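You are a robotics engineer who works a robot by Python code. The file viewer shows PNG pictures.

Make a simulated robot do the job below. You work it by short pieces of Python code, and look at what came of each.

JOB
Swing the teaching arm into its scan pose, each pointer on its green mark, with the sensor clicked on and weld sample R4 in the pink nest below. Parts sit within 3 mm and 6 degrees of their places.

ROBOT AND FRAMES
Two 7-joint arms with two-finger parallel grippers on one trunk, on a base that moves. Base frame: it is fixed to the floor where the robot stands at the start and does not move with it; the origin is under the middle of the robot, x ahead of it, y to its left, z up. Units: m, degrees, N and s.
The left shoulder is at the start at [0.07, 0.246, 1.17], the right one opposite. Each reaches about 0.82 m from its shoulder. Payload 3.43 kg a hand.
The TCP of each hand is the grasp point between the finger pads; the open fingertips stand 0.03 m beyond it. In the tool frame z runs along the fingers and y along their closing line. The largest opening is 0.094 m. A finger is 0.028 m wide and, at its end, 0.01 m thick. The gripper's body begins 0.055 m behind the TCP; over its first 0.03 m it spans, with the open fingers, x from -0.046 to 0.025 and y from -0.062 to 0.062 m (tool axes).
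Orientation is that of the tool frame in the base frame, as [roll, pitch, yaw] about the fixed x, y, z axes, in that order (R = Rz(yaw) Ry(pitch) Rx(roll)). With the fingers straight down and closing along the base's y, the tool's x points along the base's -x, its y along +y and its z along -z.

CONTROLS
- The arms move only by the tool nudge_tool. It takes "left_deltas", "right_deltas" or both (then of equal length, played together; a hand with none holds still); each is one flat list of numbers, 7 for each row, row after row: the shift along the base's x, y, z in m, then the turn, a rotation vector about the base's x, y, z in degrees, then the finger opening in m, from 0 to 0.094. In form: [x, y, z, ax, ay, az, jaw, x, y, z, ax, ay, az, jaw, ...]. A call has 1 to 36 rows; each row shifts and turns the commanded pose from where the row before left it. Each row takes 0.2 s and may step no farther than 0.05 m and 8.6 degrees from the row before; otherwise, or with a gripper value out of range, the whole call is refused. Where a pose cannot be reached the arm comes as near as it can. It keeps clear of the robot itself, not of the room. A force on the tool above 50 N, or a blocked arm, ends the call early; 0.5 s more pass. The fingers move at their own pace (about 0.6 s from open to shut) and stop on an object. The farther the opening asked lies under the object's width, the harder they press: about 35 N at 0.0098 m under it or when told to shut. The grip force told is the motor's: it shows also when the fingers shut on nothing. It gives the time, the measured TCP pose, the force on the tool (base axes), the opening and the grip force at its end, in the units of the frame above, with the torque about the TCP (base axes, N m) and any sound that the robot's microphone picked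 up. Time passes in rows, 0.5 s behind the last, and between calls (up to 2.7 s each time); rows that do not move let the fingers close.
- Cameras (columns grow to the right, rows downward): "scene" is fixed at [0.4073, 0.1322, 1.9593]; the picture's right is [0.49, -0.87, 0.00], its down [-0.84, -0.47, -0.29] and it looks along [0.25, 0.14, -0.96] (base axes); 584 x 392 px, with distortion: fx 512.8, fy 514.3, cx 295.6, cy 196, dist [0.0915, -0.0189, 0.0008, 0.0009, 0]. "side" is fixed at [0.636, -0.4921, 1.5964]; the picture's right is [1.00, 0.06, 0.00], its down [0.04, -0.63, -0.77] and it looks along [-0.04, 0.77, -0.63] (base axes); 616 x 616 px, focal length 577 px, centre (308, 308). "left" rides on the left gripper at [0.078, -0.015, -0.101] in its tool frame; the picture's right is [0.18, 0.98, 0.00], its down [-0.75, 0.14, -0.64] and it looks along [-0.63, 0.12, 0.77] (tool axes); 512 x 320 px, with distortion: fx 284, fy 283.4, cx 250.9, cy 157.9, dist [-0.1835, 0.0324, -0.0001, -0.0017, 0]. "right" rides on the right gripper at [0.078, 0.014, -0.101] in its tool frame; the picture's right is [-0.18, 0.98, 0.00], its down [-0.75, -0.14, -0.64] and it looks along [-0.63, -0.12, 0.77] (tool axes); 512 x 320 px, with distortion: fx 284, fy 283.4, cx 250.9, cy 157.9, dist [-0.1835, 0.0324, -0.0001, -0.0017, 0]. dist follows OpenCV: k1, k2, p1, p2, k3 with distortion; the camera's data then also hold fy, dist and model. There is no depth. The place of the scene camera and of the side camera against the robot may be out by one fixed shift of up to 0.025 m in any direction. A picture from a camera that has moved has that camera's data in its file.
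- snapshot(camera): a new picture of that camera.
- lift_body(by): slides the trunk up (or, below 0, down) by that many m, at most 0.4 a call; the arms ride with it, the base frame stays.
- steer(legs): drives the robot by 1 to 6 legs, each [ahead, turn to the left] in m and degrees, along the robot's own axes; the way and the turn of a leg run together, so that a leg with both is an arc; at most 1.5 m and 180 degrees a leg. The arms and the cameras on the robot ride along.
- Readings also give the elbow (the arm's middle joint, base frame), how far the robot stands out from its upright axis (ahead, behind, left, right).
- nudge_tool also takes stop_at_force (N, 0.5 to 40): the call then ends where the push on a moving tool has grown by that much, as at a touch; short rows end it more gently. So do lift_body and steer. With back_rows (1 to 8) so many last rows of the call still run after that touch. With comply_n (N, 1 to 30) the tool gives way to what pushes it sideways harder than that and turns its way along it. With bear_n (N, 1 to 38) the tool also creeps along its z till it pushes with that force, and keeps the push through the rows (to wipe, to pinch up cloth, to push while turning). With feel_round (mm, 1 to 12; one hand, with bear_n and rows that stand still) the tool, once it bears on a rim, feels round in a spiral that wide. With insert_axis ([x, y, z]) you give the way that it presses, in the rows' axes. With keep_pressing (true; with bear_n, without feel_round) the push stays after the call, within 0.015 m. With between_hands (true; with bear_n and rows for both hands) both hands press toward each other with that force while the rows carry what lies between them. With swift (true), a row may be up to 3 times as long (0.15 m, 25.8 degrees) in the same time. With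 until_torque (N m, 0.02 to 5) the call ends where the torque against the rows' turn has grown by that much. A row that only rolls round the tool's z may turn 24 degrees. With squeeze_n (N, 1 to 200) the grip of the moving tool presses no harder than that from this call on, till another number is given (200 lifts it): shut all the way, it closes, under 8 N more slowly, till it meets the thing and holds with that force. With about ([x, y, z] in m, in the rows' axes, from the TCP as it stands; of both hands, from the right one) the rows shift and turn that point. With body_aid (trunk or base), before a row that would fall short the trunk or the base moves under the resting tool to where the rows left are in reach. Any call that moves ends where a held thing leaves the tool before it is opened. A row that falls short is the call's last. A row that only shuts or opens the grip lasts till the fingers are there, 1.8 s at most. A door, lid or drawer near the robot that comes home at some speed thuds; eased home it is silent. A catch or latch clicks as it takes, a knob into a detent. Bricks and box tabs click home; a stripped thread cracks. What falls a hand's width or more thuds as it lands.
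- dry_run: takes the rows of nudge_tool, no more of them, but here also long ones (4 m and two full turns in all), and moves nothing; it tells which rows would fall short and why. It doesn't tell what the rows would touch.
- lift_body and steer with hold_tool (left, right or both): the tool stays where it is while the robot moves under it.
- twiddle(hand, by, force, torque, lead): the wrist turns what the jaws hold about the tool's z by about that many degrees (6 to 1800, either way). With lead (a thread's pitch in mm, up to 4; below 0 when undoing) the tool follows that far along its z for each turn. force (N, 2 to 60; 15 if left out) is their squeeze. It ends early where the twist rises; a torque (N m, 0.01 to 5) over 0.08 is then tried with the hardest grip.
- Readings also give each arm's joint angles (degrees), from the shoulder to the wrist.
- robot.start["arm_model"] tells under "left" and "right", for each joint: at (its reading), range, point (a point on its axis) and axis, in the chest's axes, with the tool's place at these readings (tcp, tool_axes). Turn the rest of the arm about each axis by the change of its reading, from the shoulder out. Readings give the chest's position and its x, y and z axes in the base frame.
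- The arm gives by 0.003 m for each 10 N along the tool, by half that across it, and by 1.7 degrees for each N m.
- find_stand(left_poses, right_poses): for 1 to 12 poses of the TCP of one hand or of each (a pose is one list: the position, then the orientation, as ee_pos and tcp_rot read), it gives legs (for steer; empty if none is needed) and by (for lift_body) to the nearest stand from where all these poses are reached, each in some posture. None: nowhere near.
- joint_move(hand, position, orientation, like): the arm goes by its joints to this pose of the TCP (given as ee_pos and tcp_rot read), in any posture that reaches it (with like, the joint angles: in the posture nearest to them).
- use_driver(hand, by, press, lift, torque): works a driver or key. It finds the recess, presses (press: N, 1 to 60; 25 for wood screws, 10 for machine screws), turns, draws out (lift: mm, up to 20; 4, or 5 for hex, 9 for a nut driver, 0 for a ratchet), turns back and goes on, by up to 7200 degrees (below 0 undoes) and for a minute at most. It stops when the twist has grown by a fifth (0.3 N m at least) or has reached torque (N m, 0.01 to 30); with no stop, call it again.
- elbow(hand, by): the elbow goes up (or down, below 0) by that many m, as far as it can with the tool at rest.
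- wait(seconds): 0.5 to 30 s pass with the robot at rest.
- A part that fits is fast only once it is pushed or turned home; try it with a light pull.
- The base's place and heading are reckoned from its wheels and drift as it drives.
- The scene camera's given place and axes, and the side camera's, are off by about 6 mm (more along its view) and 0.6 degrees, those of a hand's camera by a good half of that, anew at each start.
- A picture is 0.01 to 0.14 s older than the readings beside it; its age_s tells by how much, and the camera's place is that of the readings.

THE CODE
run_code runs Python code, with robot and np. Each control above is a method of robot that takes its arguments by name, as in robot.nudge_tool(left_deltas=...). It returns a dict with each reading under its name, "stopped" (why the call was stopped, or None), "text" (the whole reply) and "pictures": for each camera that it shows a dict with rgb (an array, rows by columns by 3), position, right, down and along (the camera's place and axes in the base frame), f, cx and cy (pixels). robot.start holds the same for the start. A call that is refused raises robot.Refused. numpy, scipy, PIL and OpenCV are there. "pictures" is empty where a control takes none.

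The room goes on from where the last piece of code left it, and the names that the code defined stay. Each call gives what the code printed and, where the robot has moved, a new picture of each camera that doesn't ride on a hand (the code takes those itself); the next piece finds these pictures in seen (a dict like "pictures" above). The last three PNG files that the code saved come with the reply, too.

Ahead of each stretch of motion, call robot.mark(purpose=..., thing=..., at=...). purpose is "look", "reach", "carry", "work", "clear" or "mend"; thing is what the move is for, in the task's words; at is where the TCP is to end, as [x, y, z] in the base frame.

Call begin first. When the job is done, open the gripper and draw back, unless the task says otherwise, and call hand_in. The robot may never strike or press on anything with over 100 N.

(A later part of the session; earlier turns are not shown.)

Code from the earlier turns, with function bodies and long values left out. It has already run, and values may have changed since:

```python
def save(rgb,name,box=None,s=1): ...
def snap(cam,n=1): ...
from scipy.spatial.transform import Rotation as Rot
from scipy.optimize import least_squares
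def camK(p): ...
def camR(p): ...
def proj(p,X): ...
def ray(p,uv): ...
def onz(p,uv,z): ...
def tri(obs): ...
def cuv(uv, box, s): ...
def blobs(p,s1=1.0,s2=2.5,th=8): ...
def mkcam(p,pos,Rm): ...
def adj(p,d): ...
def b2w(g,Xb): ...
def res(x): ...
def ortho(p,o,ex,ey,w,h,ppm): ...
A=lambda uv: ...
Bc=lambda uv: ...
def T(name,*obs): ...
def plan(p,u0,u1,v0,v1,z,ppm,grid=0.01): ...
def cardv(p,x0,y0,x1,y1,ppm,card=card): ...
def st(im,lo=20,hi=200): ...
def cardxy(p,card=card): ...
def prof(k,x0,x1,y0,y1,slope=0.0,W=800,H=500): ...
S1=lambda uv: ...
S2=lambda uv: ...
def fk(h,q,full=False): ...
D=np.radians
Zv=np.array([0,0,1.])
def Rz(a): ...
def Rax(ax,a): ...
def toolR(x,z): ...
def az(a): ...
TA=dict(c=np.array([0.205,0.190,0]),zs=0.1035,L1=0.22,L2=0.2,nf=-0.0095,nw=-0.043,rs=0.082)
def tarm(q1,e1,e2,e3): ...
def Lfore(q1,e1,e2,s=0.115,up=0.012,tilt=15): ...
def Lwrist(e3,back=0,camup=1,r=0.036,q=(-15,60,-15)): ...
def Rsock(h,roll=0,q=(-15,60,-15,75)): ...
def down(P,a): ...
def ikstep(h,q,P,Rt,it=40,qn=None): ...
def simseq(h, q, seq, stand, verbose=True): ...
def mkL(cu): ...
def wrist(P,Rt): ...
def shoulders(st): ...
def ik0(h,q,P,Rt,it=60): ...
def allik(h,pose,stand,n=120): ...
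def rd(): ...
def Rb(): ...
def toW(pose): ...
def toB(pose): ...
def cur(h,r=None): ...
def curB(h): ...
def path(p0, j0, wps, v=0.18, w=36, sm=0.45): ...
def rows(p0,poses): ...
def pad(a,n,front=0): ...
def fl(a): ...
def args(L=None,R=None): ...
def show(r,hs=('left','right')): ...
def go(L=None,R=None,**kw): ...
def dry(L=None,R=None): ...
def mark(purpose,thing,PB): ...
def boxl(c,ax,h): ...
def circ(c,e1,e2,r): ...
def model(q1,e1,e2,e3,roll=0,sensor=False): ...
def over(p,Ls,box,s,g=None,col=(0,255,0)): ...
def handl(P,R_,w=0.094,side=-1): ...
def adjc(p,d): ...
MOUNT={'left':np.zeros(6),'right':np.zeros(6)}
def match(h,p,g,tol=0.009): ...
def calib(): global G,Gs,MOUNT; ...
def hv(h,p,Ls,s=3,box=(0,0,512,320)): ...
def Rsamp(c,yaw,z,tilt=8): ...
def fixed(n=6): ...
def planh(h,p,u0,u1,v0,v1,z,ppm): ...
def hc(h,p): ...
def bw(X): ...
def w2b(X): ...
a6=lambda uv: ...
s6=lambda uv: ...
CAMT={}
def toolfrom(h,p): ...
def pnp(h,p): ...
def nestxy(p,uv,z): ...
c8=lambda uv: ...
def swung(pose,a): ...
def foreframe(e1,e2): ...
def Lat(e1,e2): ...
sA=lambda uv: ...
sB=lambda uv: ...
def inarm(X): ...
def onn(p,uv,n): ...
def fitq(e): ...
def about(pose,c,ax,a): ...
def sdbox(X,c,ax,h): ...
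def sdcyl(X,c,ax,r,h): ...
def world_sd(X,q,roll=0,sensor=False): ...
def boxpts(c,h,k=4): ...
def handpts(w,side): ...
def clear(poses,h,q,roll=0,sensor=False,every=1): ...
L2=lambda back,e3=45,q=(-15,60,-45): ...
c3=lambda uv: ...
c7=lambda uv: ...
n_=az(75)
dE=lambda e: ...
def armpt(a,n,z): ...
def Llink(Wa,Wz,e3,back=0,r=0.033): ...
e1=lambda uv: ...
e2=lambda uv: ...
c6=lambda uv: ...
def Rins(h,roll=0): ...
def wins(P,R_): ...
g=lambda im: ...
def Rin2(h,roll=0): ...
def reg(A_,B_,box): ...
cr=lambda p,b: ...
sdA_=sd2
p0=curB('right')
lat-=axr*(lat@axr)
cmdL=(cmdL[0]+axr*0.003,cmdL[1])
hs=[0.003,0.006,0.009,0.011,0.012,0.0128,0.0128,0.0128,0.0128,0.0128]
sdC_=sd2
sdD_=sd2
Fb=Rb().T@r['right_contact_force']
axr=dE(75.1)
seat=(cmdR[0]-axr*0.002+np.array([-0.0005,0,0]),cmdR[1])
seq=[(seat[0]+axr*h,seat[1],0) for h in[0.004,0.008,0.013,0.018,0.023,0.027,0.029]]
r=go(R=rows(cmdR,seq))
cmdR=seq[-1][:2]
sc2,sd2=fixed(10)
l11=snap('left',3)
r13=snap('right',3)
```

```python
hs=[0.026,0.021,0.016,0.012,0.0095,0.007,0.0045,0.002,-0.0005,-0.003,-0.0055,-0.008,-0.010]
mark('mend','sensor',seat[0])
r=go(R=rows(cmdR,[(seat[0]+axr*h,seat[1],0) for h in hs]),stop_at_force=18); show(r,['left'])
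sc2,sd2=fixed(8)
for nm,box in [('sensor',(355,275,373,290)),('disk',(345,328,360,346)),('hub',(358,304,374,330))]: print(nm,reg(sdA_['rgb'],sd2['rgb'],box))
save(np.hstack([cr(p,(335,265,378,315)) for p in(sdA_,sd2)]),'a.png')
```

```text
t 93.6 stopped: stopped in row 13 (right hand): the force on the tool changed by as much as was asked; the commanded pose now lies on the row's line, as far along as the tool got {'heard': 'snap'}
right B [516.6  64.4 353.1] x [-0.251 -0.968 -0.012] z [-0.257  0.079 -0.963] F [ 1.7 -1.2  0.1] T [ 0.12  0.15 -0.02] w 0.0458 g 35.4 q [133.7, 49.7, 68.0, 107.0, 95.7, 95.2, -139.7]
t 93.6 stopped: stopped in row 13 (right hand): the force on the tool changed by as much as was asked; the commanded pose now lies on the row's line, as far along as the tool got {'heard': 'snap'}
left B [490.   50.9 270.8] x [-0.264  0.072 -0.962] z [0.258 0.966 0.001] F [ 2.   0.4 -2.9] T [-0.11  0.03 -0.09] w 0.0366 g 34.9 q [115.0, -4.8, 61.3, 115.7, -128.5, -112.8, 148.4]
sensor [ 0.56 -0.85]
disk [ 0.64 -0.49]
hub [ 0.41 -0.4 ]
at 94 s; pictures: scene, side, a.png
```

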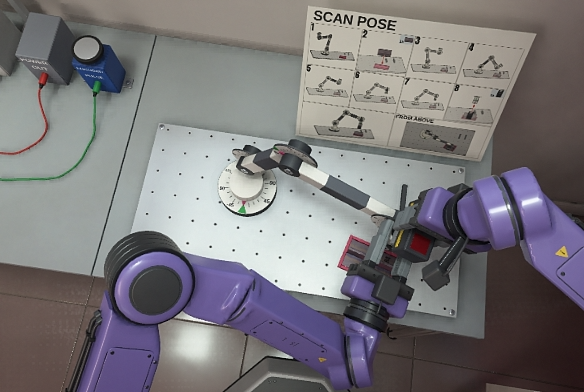

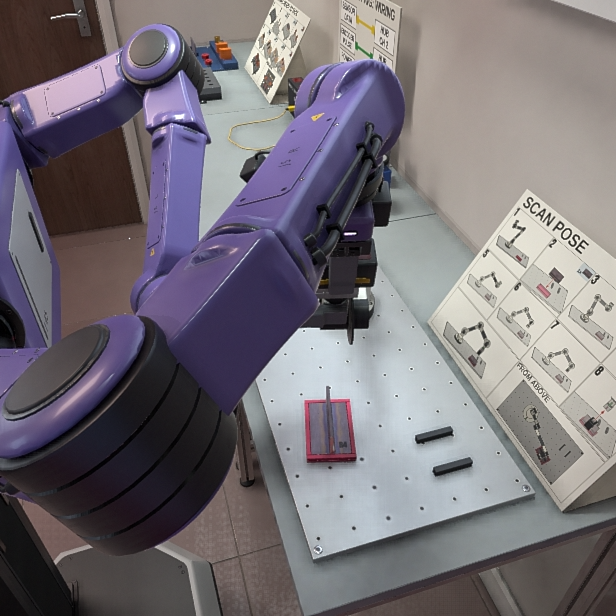

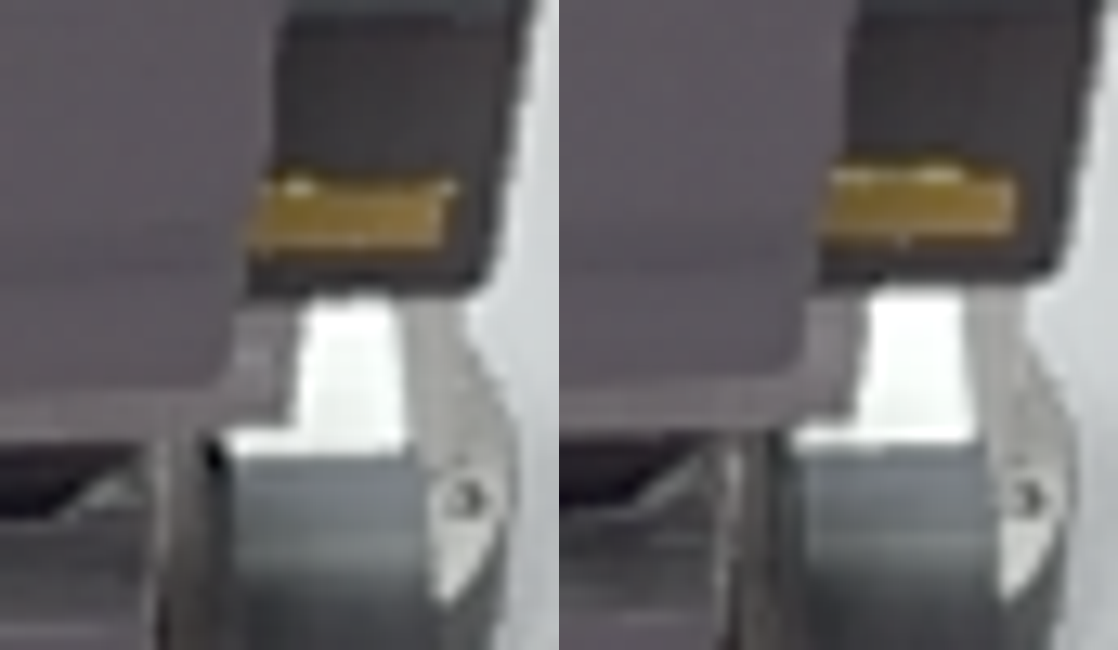

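```python
p0=curB('right')
park=(np.array([0.665,-0.03,0.40]),toolR(az(-75),-Zv*np.cos(D(12))+az(105)*np.sin(D(12))))
poses=[(p0[0],p0[1],0.06),(p0[0],p0[1],0.072)]+path(p0,0.072,[((p0[0]+axr*0.065,p0[1]),0.08,0.1),(park,0.094)],v=0.18)
qT=(-15,60,-16,74.8)
clear(poses,'right',qT,90,True,every=2)
Rr=rows(p0,poses); d_=dry(R=Rr)
if 'every row is in reach' in d_['text']:
    mark('clear','sensor',park[0]); r=go(R=Rr); show(r,['left']); cmdR=park
    sc2,sd2=fixed(10); r13=snap('right',3); l11=snap('left',3)
    save(np.hstack([cr(sc2,(370,185,440,270)),cr(sd2,(300,240,382,325))]),'a.png')
    save(r13['rgb'],'c.png',None,3)
```

```text
0 [333.5 -40.7 353.1] ['fing-sensor 6', 'body-sensor 46', 'cam-sensor 86', 'wrist-sensor 141']
2 [334.7 -40.7 357.4] ['fing-sensor 13', 'body-sensor 51', 'cam-sensor 91', 'wrist-sensor 145']
4 [342.  -40.7 385. ] ['fing-sensor 15', 'body-sensor 79', 'cam-sensor 118', 'wrist-sensor 174']
6 [363.8 -45.8 410.5] ['fing-sensor 24', 'body-sensor 109', 'cam-sensor 148', 'wrist-sensor 203']
8 [418.1 -64.4 408.8] ['fing-sensor 32', 'body-sensor 116', 'cam-sensor 166', 'wrist-sensor 212']
10 [476.  -84.6 402.7] ['fing-sensor 67', 'body-sensor 125', 'cam-sensor 202', 'wrist-sensor 221']
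12 [501.3 -93.4 400. ] ['fing-sensor 92', 'body-sensor 137', 'cam-sensor 224', 'wrist-sensor 226']
13 rows: right hand would fall short: row 11, 12, 13 (row 11: joint 7 at its end (1 is at the shoulder); short by 0.029 m and 7.0 degrees; another posture of the arm reaches the last pose; with body_aid the robot looks for a place from which the rows are in reach)
at 94 s; pictures: scene, side
```

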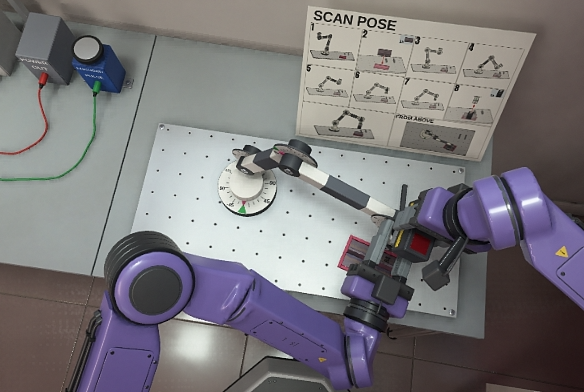

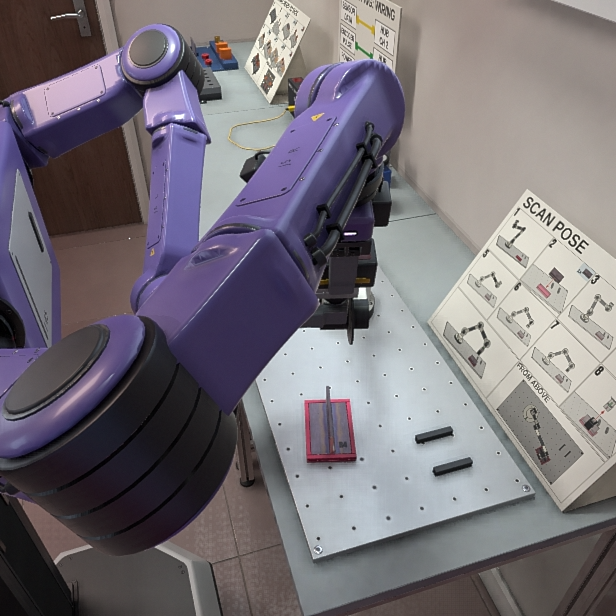

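```python
park=(np.array([0.645,-0.07,0.41]),toolR(az(-110),-Zv*np.cos(D(12))+az(140)*np.sin(D(12))))
poses=[(p0[0],p0[1],0.06),(p0[0],p0[1],0.072)]+path(p0,0.072,[((p0[0]+axr*0.07,p0[1]),0.08,0.1),(park,0.094)],v=0.18)
clear(poses,'right',qT,90,True,every=2)
Rr=rows(p0,poses); d_=dry(R=Rr)
if 'every row is in reach' in d_['text']:
    mark('clear','sensor',park[0]); r=go(R=Rr); show(r,['left']); cmdR=park
    sc2,sd2=fixed(10); r13=snap('right',3); l11=snap('left',3)
    save(np.hstack([cr(sc2,(370,185,440,270)),cr(sd2,(300,240,382,325))]),'a.png')
    save(r13['rgb'],'c.png',None,3)
```

```text
0 [333.5 -40.7 353.1] ['fing-sensor 6', 'body-sensor 46', 'cam-sensor 86', 'wrist-sensor 141']
2 [334.7 -40.7 357.7] ['fing-sensor 13', 'body-sensor 51', 'cam-sensor 91', 'wrist-sensor 146']
4 [342.5 -40.7 386.7] ['fing-sensor 15', 'body-sensor 81', 'cam-sensor 120', 'wrist-sensor 176']
6 [362.  -48.7 415.1] ['fing-sensor 29', 'body-sensor 113', 'cam-sensor 153', 'wrist-sensor 208']
8 [412.5 -82.5 416.1] ['fing-sensor 41', 'body-sensor 126', 'cam-sensor 175', 'wrist-sensor 222']
10 [ 467.7 -120.4  411.9] ['fing-sensor 69', 'body-sensor 140', 'cam-sensor 206', 'wrist-sensor 238']
12 [ 492.3 -137.3  410. ] ['fing-sensor 92', 'body-sensor 153', 'cam-sensor 224', 'wrist-sensor 249']
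13 rows: every row is in reach
t 97.2 stopped: None {}
right B [644.1 -70.8 409.4] x [-0.35  -0.934 -0.065] z [-0.16   0.127 -0.979] F [0.5 0.4 0.6] T [-0.   -0.01  0.02] w 0.0928 g 0.1 q [154.2, 79.3, 70.6, 126.5, 77.3, 133.5, -153.3]
t 97.2 stopped: None {}
left B [489.9  50.5 270.8] x [-0.261  0.072 -0.963] z [ 0.266  0.964 -0.   ] F [ 2.7 -3.3 -0.1] T [ 0.14 -0.03  0.3 ] w 0.0366 g 35.1 q [115.4, -4.5, 61.4, 116.0, -128.8, -112.1, 148.0]
at 97 s; pictures: scene, side, a.png, c.png
```

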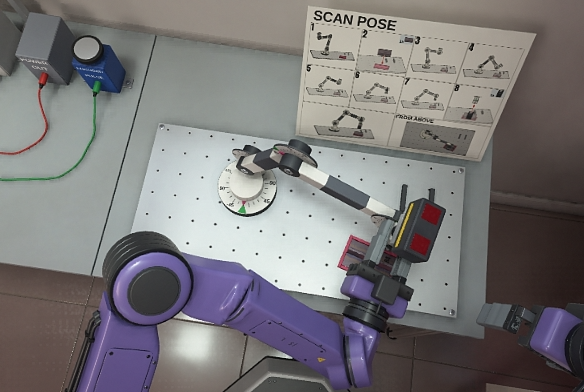

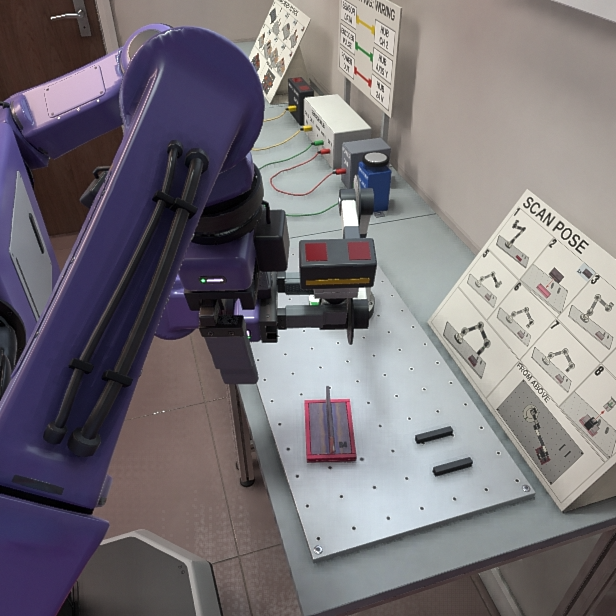

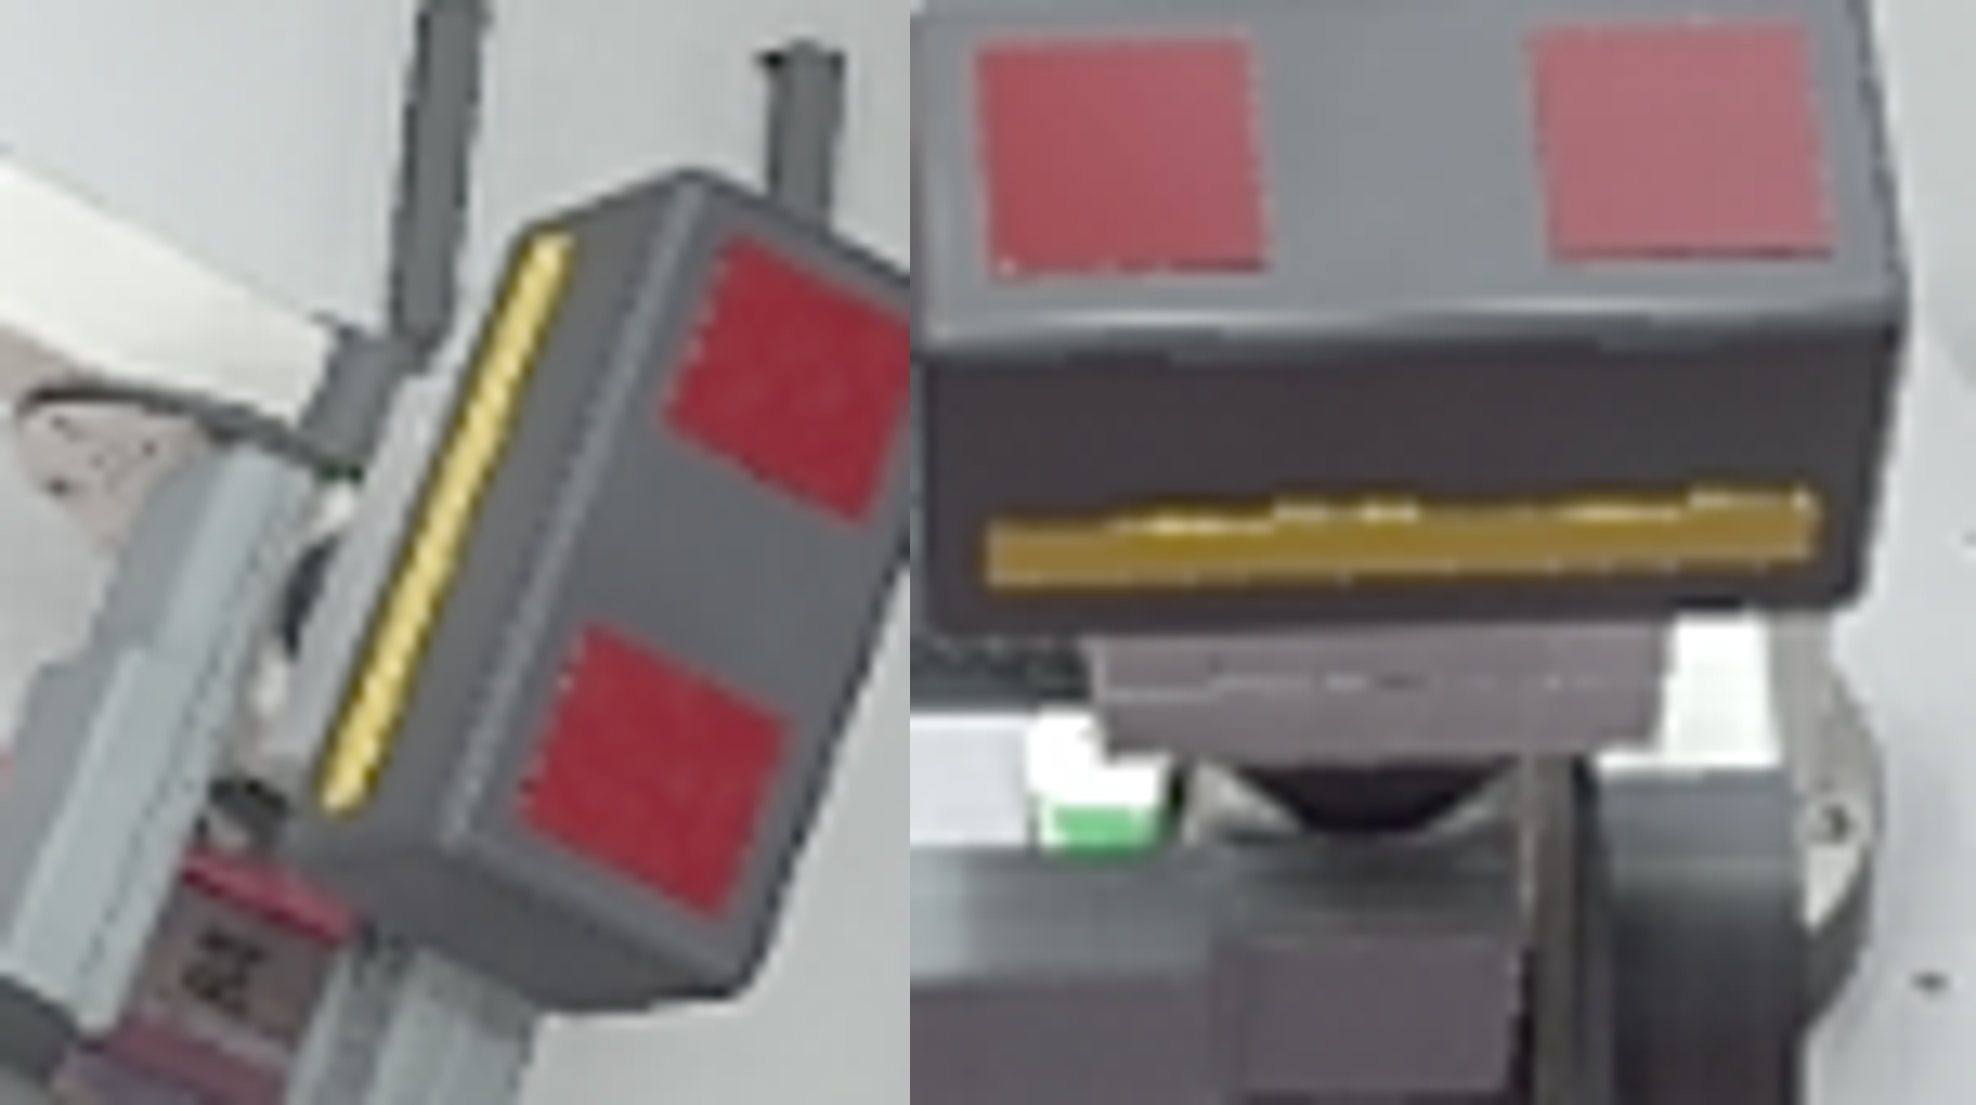

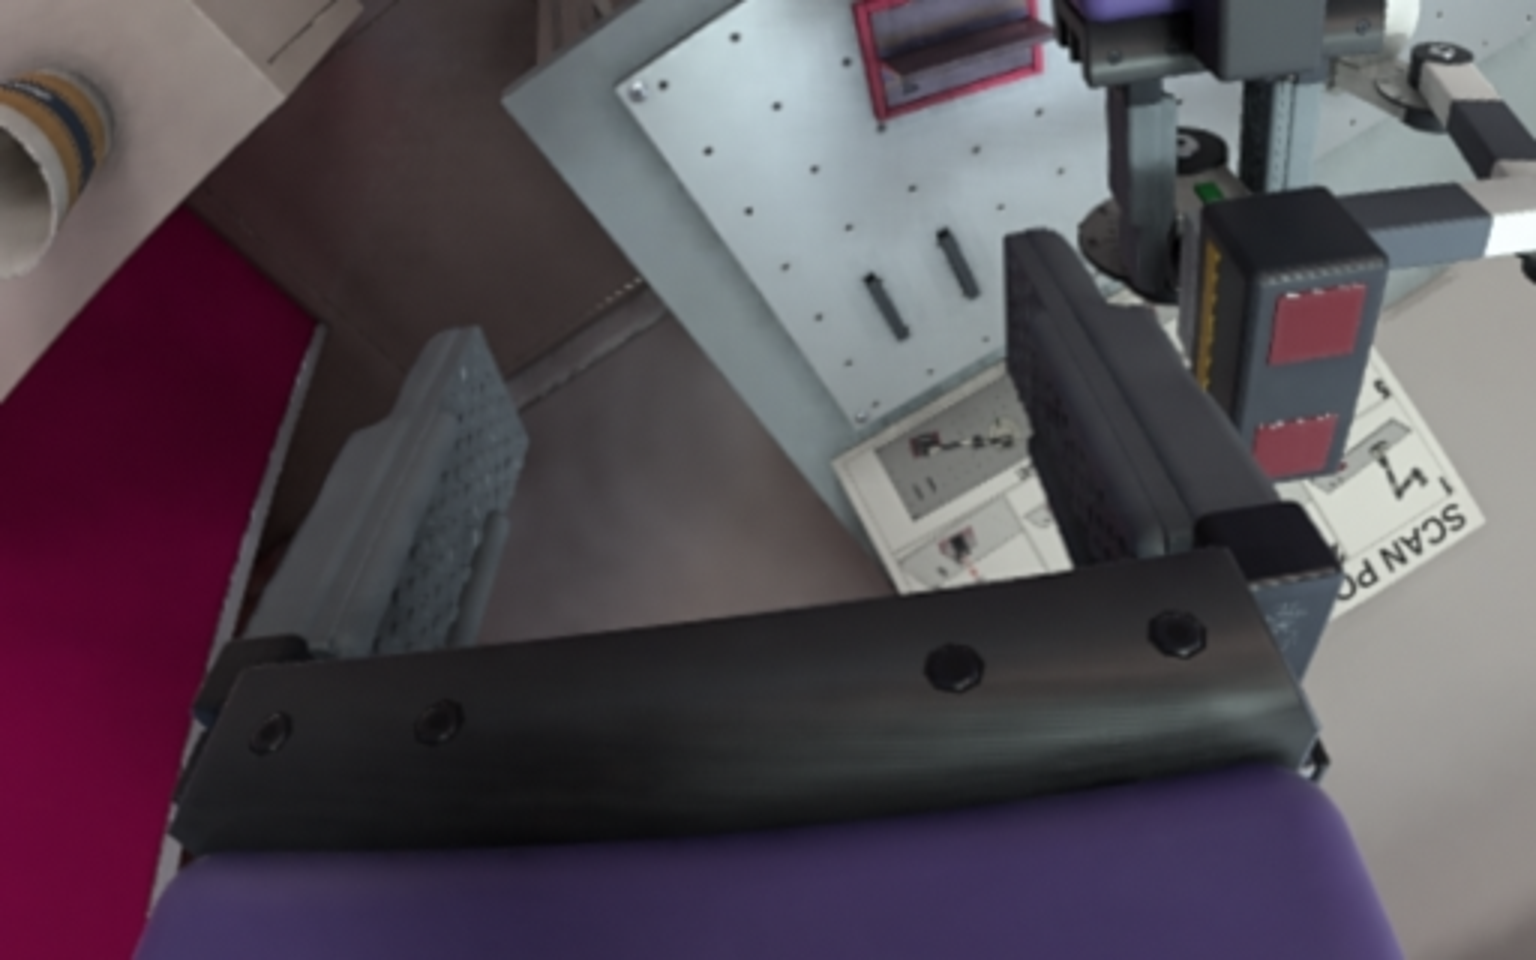

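```python
L11=hc('left',l11)
q=adjc(l11,MOUNT['left']); 
def toolray(h,p,uv):
    # ray in the tool frame, from the nominal mount plus my fitted correction
    Rc=CAMT[h][1]; o=np.array([0.078,-0.015 if h=='left' else 0.014,-0.101])+Rc@MOUNT[h][:3]
    v=(Rc@Rot.from_rotvec(MOUNT[h][3:]).as_matrix())@(ray(p,uv)[0]@camR(p)); return o,v
save(l11['rgb'],'a.png',(200,0,340,150),8)
save(over(sc2,[],(225,130,400,235),10),'b.png'); save(over(sd2,[],(290,175,390,350),8),'c.png')
```

```text
at 97 s; pictures: a.png, b.png, c.png
```

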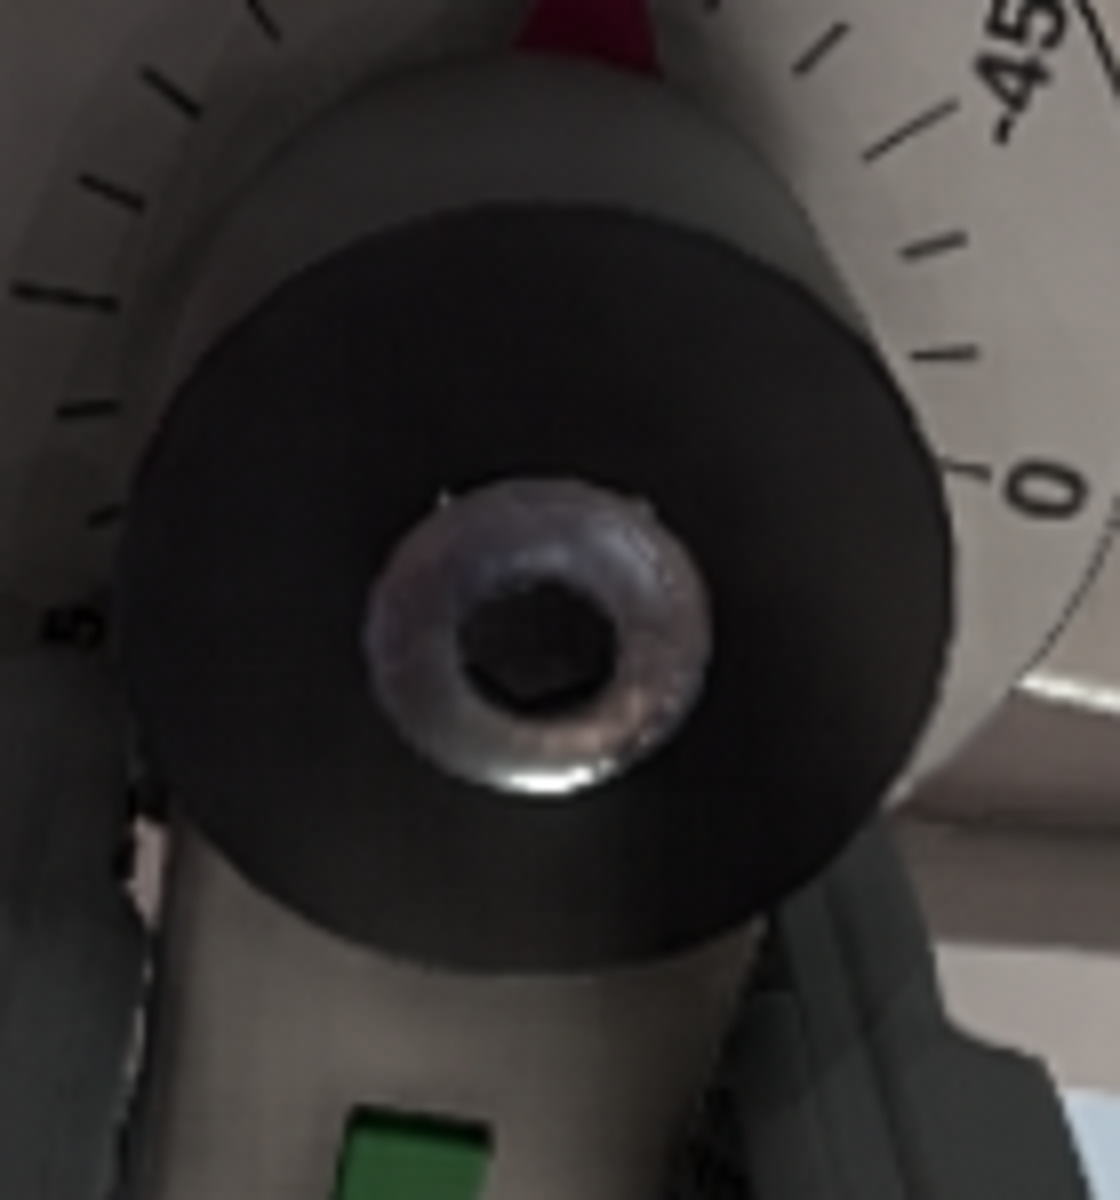

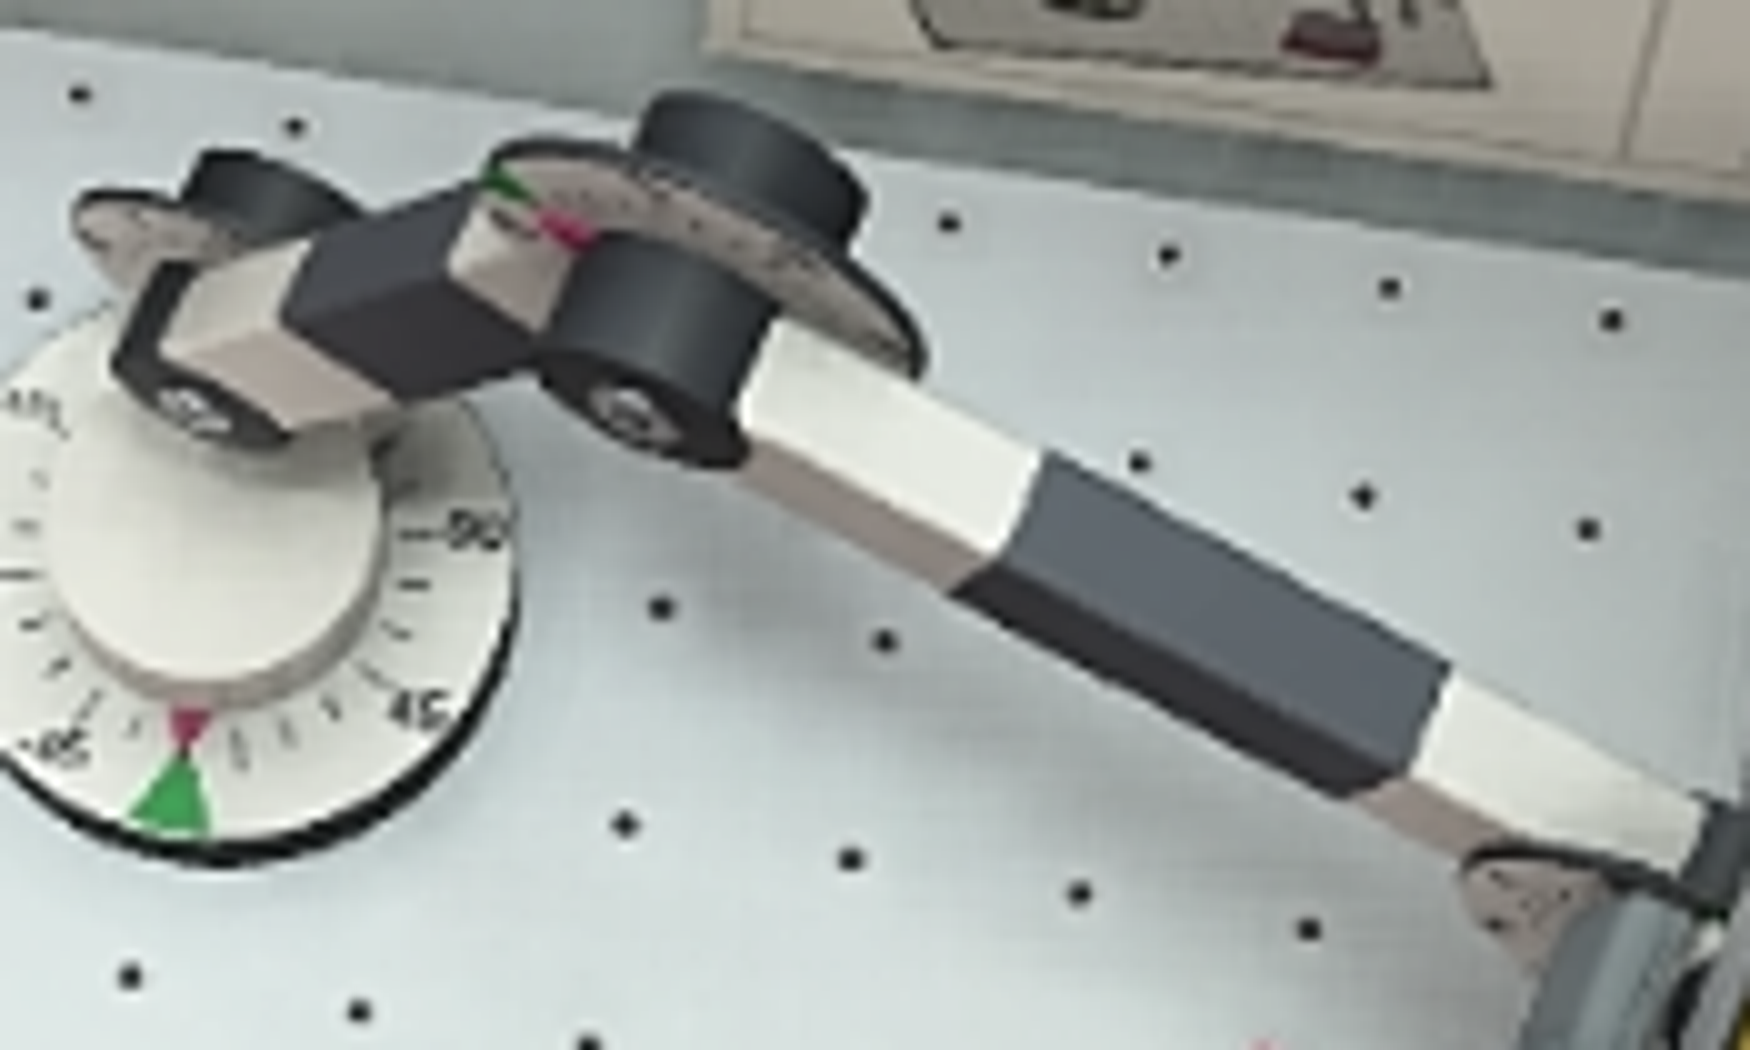

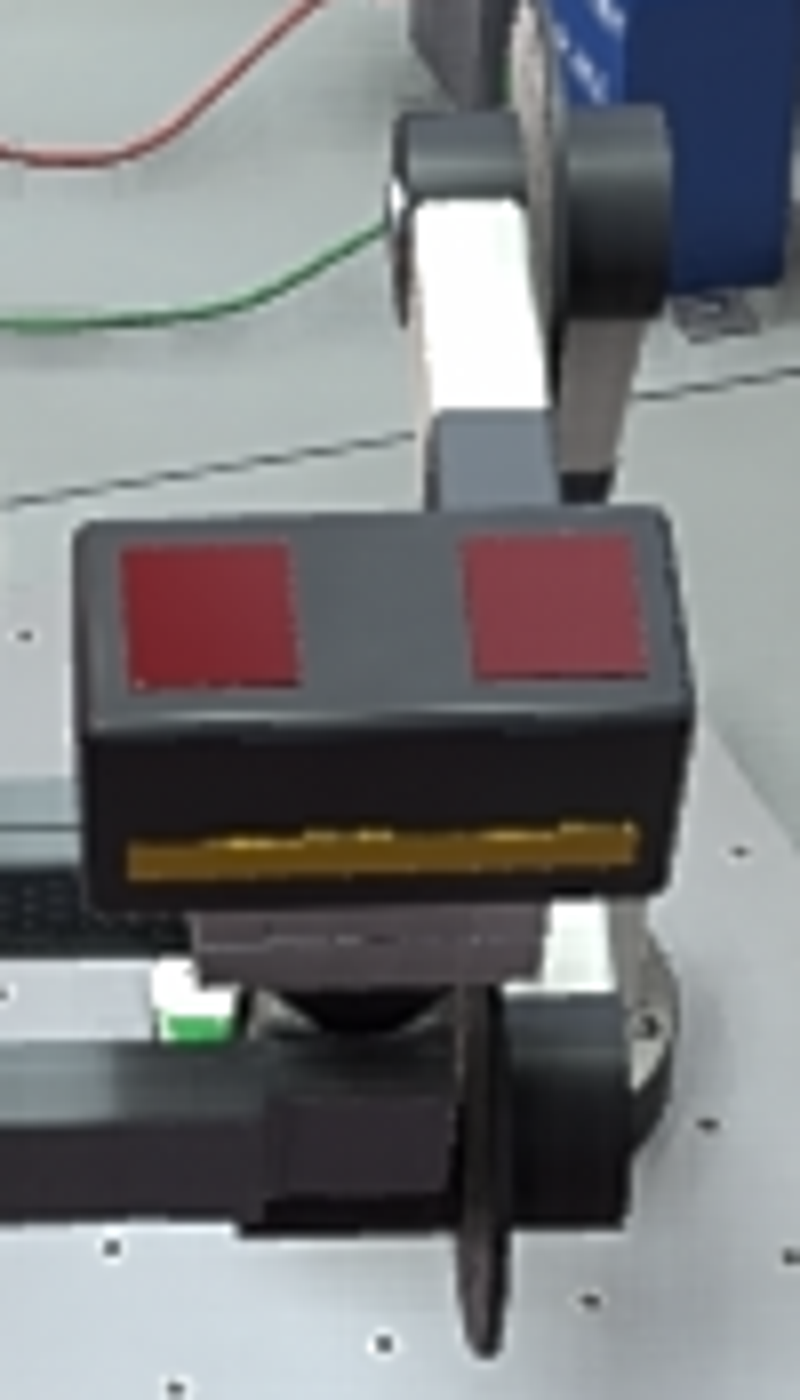

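```python
z8=lambda uv:cuv(uv,(200,0),8)
def ontool(uv,z,p=l11): o,v=toolray('left',p,uv); return o+v*(z-o[2])/v[2]
ticks={180:(118,302),165:(118,407),195:(145,207),210:(200,112),300:(795,72),315:(865,158),330:(902,253),345:(912,356)}
for zz in(0.034,0.037,0.040):
    Pt=np.array([ontool(z8(u),zz)[:2] for u in ticks.values()]); A_=np.array(list(ticks))
    best=min((least_squares(lambda x:(x[:2]+x[2]*np.c_[np.cos(D(sg*A_+x[3])),np.sin(D(sg*A_+x[3]))]-Pt).ravel()*1000,[0.03,0,0.025,a0]) for sg in(1,-1) for a0 in(90,-90)),key=lambda s:s.cost)
    print(zz,best.x,best.cost,'bolt',ontool(z8((538,646)),zz-0.041))
b10=lambda uv:(sc2,cuv(uv,(225,130),10)); d8=lambda uv:(sd2,cuv(uv,(290,175),8))
print('elbow bolt',inarm(T('e',b10((632,415)),d8((392,207)))))
print('sleeve top far',inarm(T('s',b10((1047,450)),d8((552,408)))))
print('sleeve top near',inarm(T('s',b10((1000,560)),d8((437,410)))))
for uv,nn_ in[((1047,450),0.0),((1452,665),0.0),((945,597),-0.02),((1338,800),-0.02)]: print(inarm(onn(*b10(uv),nn_)))
w13=lambda uv:(sc2,cuv(uv,(370,185),13))
Ww=np.array([T('w',w13(a),d8(b)) for a,b in[((515,800),(120,546)),((590,620),(291,542)),((792,720),(302,686)),((718,922),(131,692)),((662,418),(460,538)),((735,232),(634,534)),((862,528),(474,680))]])
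for w in Ww: print(inarm(w))
```

```text
0.034 [  0.0359  -0.0023  -0.0239 -89.7555] 0.05301564232524673 bolt [ 0.0366 -0.0029 -0.007 ]
0.037 [ 0.035  -0.002   0.0244 90.2445] 0.05539517326169774 bolt [ 0.0353 -0.0024 -0.004 ]
0.04 [  0.034   -0.0017  -0.0249 -89.7555] 0.057826939296398795 bolt [ 0.034 -0.002 -0.001]
e [0.3068 0.1394 0.297 ] [array([ 0.1, -0.2]), array([-0.3,  0.1])]
elbow bolt [111.4 -22.6 297. ]
s [0.3742 0.1458 0.2918] [array([ 0.1, -0.2]), array([-0.3,  0.1])]
sleeve top far [174.9   1.1 291.8]
s [0.3693 0.1259 0.2921] [array([ 0.1, -0.3]), array([-0.3,  0.1])]
sleeve top near [175.2 -19.4 292.1]
[175.1   0.  293.7]
[248.8   0.  272.5]
[167.2 -20.  262.5]
[240.5 -20.  243.1]
w [0.4988 0.0305 0.3632] [array([-0.1,  0.6]), array([ 0.7, -0.2])]
w [0.5052 0.0527 0.3632] [array([ 0. , -0.1]), array([-0.1,  0. ])]
w [0.5294 0.0467 0.3559] [array([-0. ,  0.1]), array([ 0.1, -0. ])]
w [0.5233 0.0235 0.3555] [array([ 0.1, -0.2]), array([-0.3,  0.1])]
w [0.511  0.0764 0.3631] [array([-0.1,  0.2]), array([ 0.2, -0.1])]
w [0.5174 0.0996 0.3629] [array([ 0.1, -0.2]), array([-0.2,  0.1])]
w [0.5353 0.0696 0.3561] [array([-0.,  0.]), array([ 0., -0.])]
[325.1 -78.  363.2]
[325.5 -54.9 363.2]
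[350.4 -54.5 355.9]
[350.6 -78.4 355.5]
[325.  -30.5 363.1]
[325.1  -6.4 362.9]
[350.2 -30.8 356.1]
at 97 s; pictures: none, as the robot has not moved
```

```python
q0=curB('left'); axT=np.array([0.034,-0.0003,0]); W0=q0[0]+q0[1]@axT; print(inarm(W0))
Wt=armpt(0.3030,-0.0612,0.2440)
def Lw(a,f): R_=Rax(n_,a)@q0[1]; return W0+(Wt-W0)*f-R_@axT,R_
full=[Lw(a,min(1,a/30))+(0,) for a in np.linspace(7.5,165,22)]
d_=dry(rows(q0,full))
if 'every row is in reach' in d_['text']:
    seq=[Lw(a,min(1,a/30))+(0,) for a in(1.5,5,10,16,22,28,34,40,44,45)]
    mark('work','teaching arm wrist',full[-1][0])
    r=go(rows(q0,seq),until_torque=2.0); cmdL=seq[-1][:2]; print(inarm(cmdL[0]),inarm(curB('left')[0]),np.degrees(Rot.from_matrix(curB('left')[1]@cmdL[1].T).as_rotvec()))
    l12=snap('left',3); save(np.vstack([l11['rgb'],l12['rgb']]),'a.png',None,2.2)
```

```text
[302.4 -61.  238. ]
22 rows: every row is in reach
t 99.6 stopped: None {'heard': 'click, click, click'}
left B [508.8  48.1 259. ] x [-0.838  0.22  -0.5  ] z [ 0.259  0.966 -0.008] F [  1.1  -0.7 -12.3] T [-0.27 -0.29 -0.07] w 0.0366 g 35.2 q [121.7, -14.0, 57.7, 111.9, -121.9, -109.7, 110.8]
[332.5 -61.3 260.9] [330.2 -58.5 259. ] [-0.2983 -0.6445  0.3247]
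at 100 s; pictures: scene, side, a.png
```

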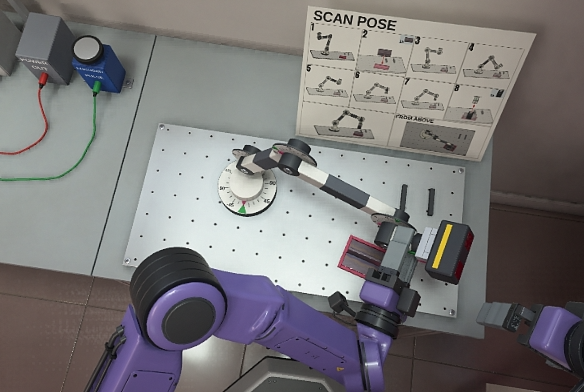

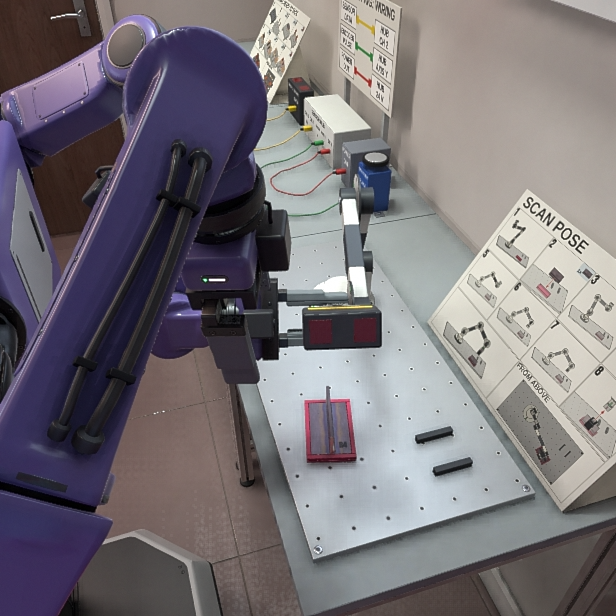

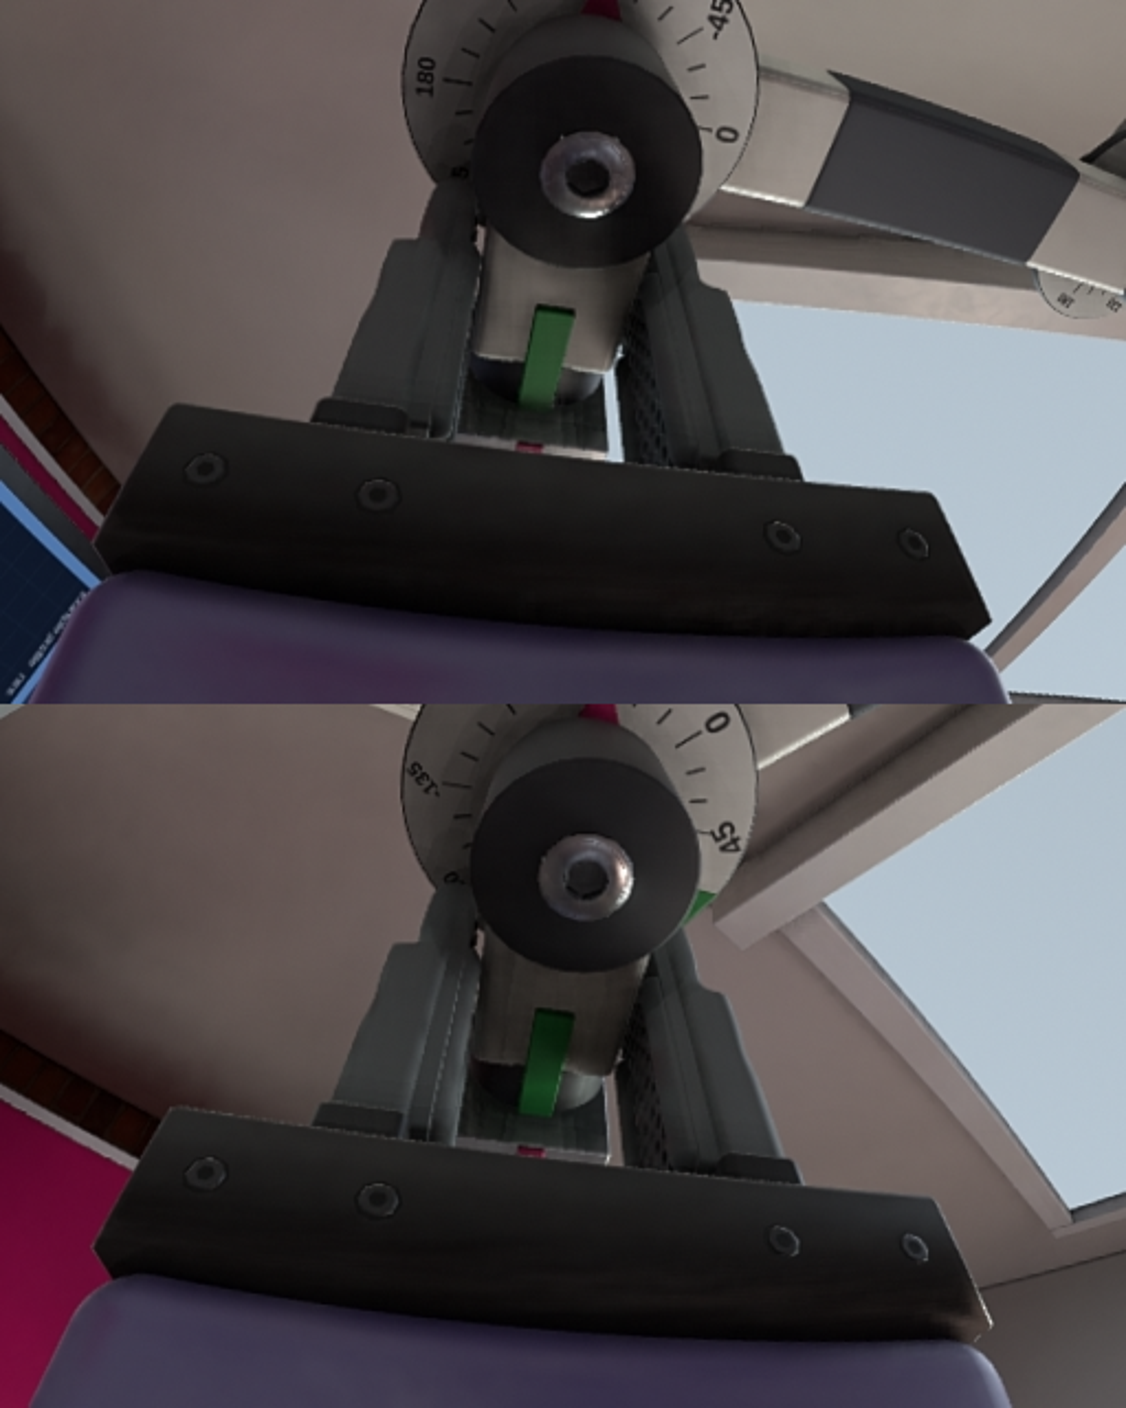

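```python
angs=[46.5,50,55]+list(np.arange(61,156,6.2))+[159.5,163,165,165.6]
seq=[Lw(a,1)+(0,) for a in angs]
r=go(rows(cmdL,seq),until_torque=2.0); cmdL=seq[-1][:2]; print(inarm(cmdL[0]),inarm(curB('left')[0]),np.degrees(Rot.from_matrix(curB('left')[1]@cmdL[1].T).as_rotvec()))
l12=snap('left',4); sc2,sd2=fixed(10); r14=snap('right',4)
save(l12['rgb'],'a.png',None,3)
TA['zs']=0.105; TA['rs']=0.0805; TA['nw']=-0.0425
save(over(sd2,model(-15,60,-15,-90,90,True),(290,175,400,420),6),'b.png')
save(over(sc2,model(-15,60,-15,-90,90,True),(210,120,450,290),7),'c.png')
```

```text
t 104.7 stopped: None {'heard': 'click, click, click, click'}
left B [480.5  55.4 208.7] x [ 0.012 -0.002  1.   ] z [ 0.251  0.968 -0.001] F [  0.9  -1.3 -10.8] T [-0.18 -0.35 -0.06] w 0.0366 g 34.7 q [112.3, -11.3, 51.9, 112.4, -128.8, -115.2, -6.1]
[302.5 -61.3 210. ] [300.9 -58.7 208.7] [-0.087  -0.5991  0.028 ]
at 105 s; pictures: scene, side, a.png, b.png, c.png
```

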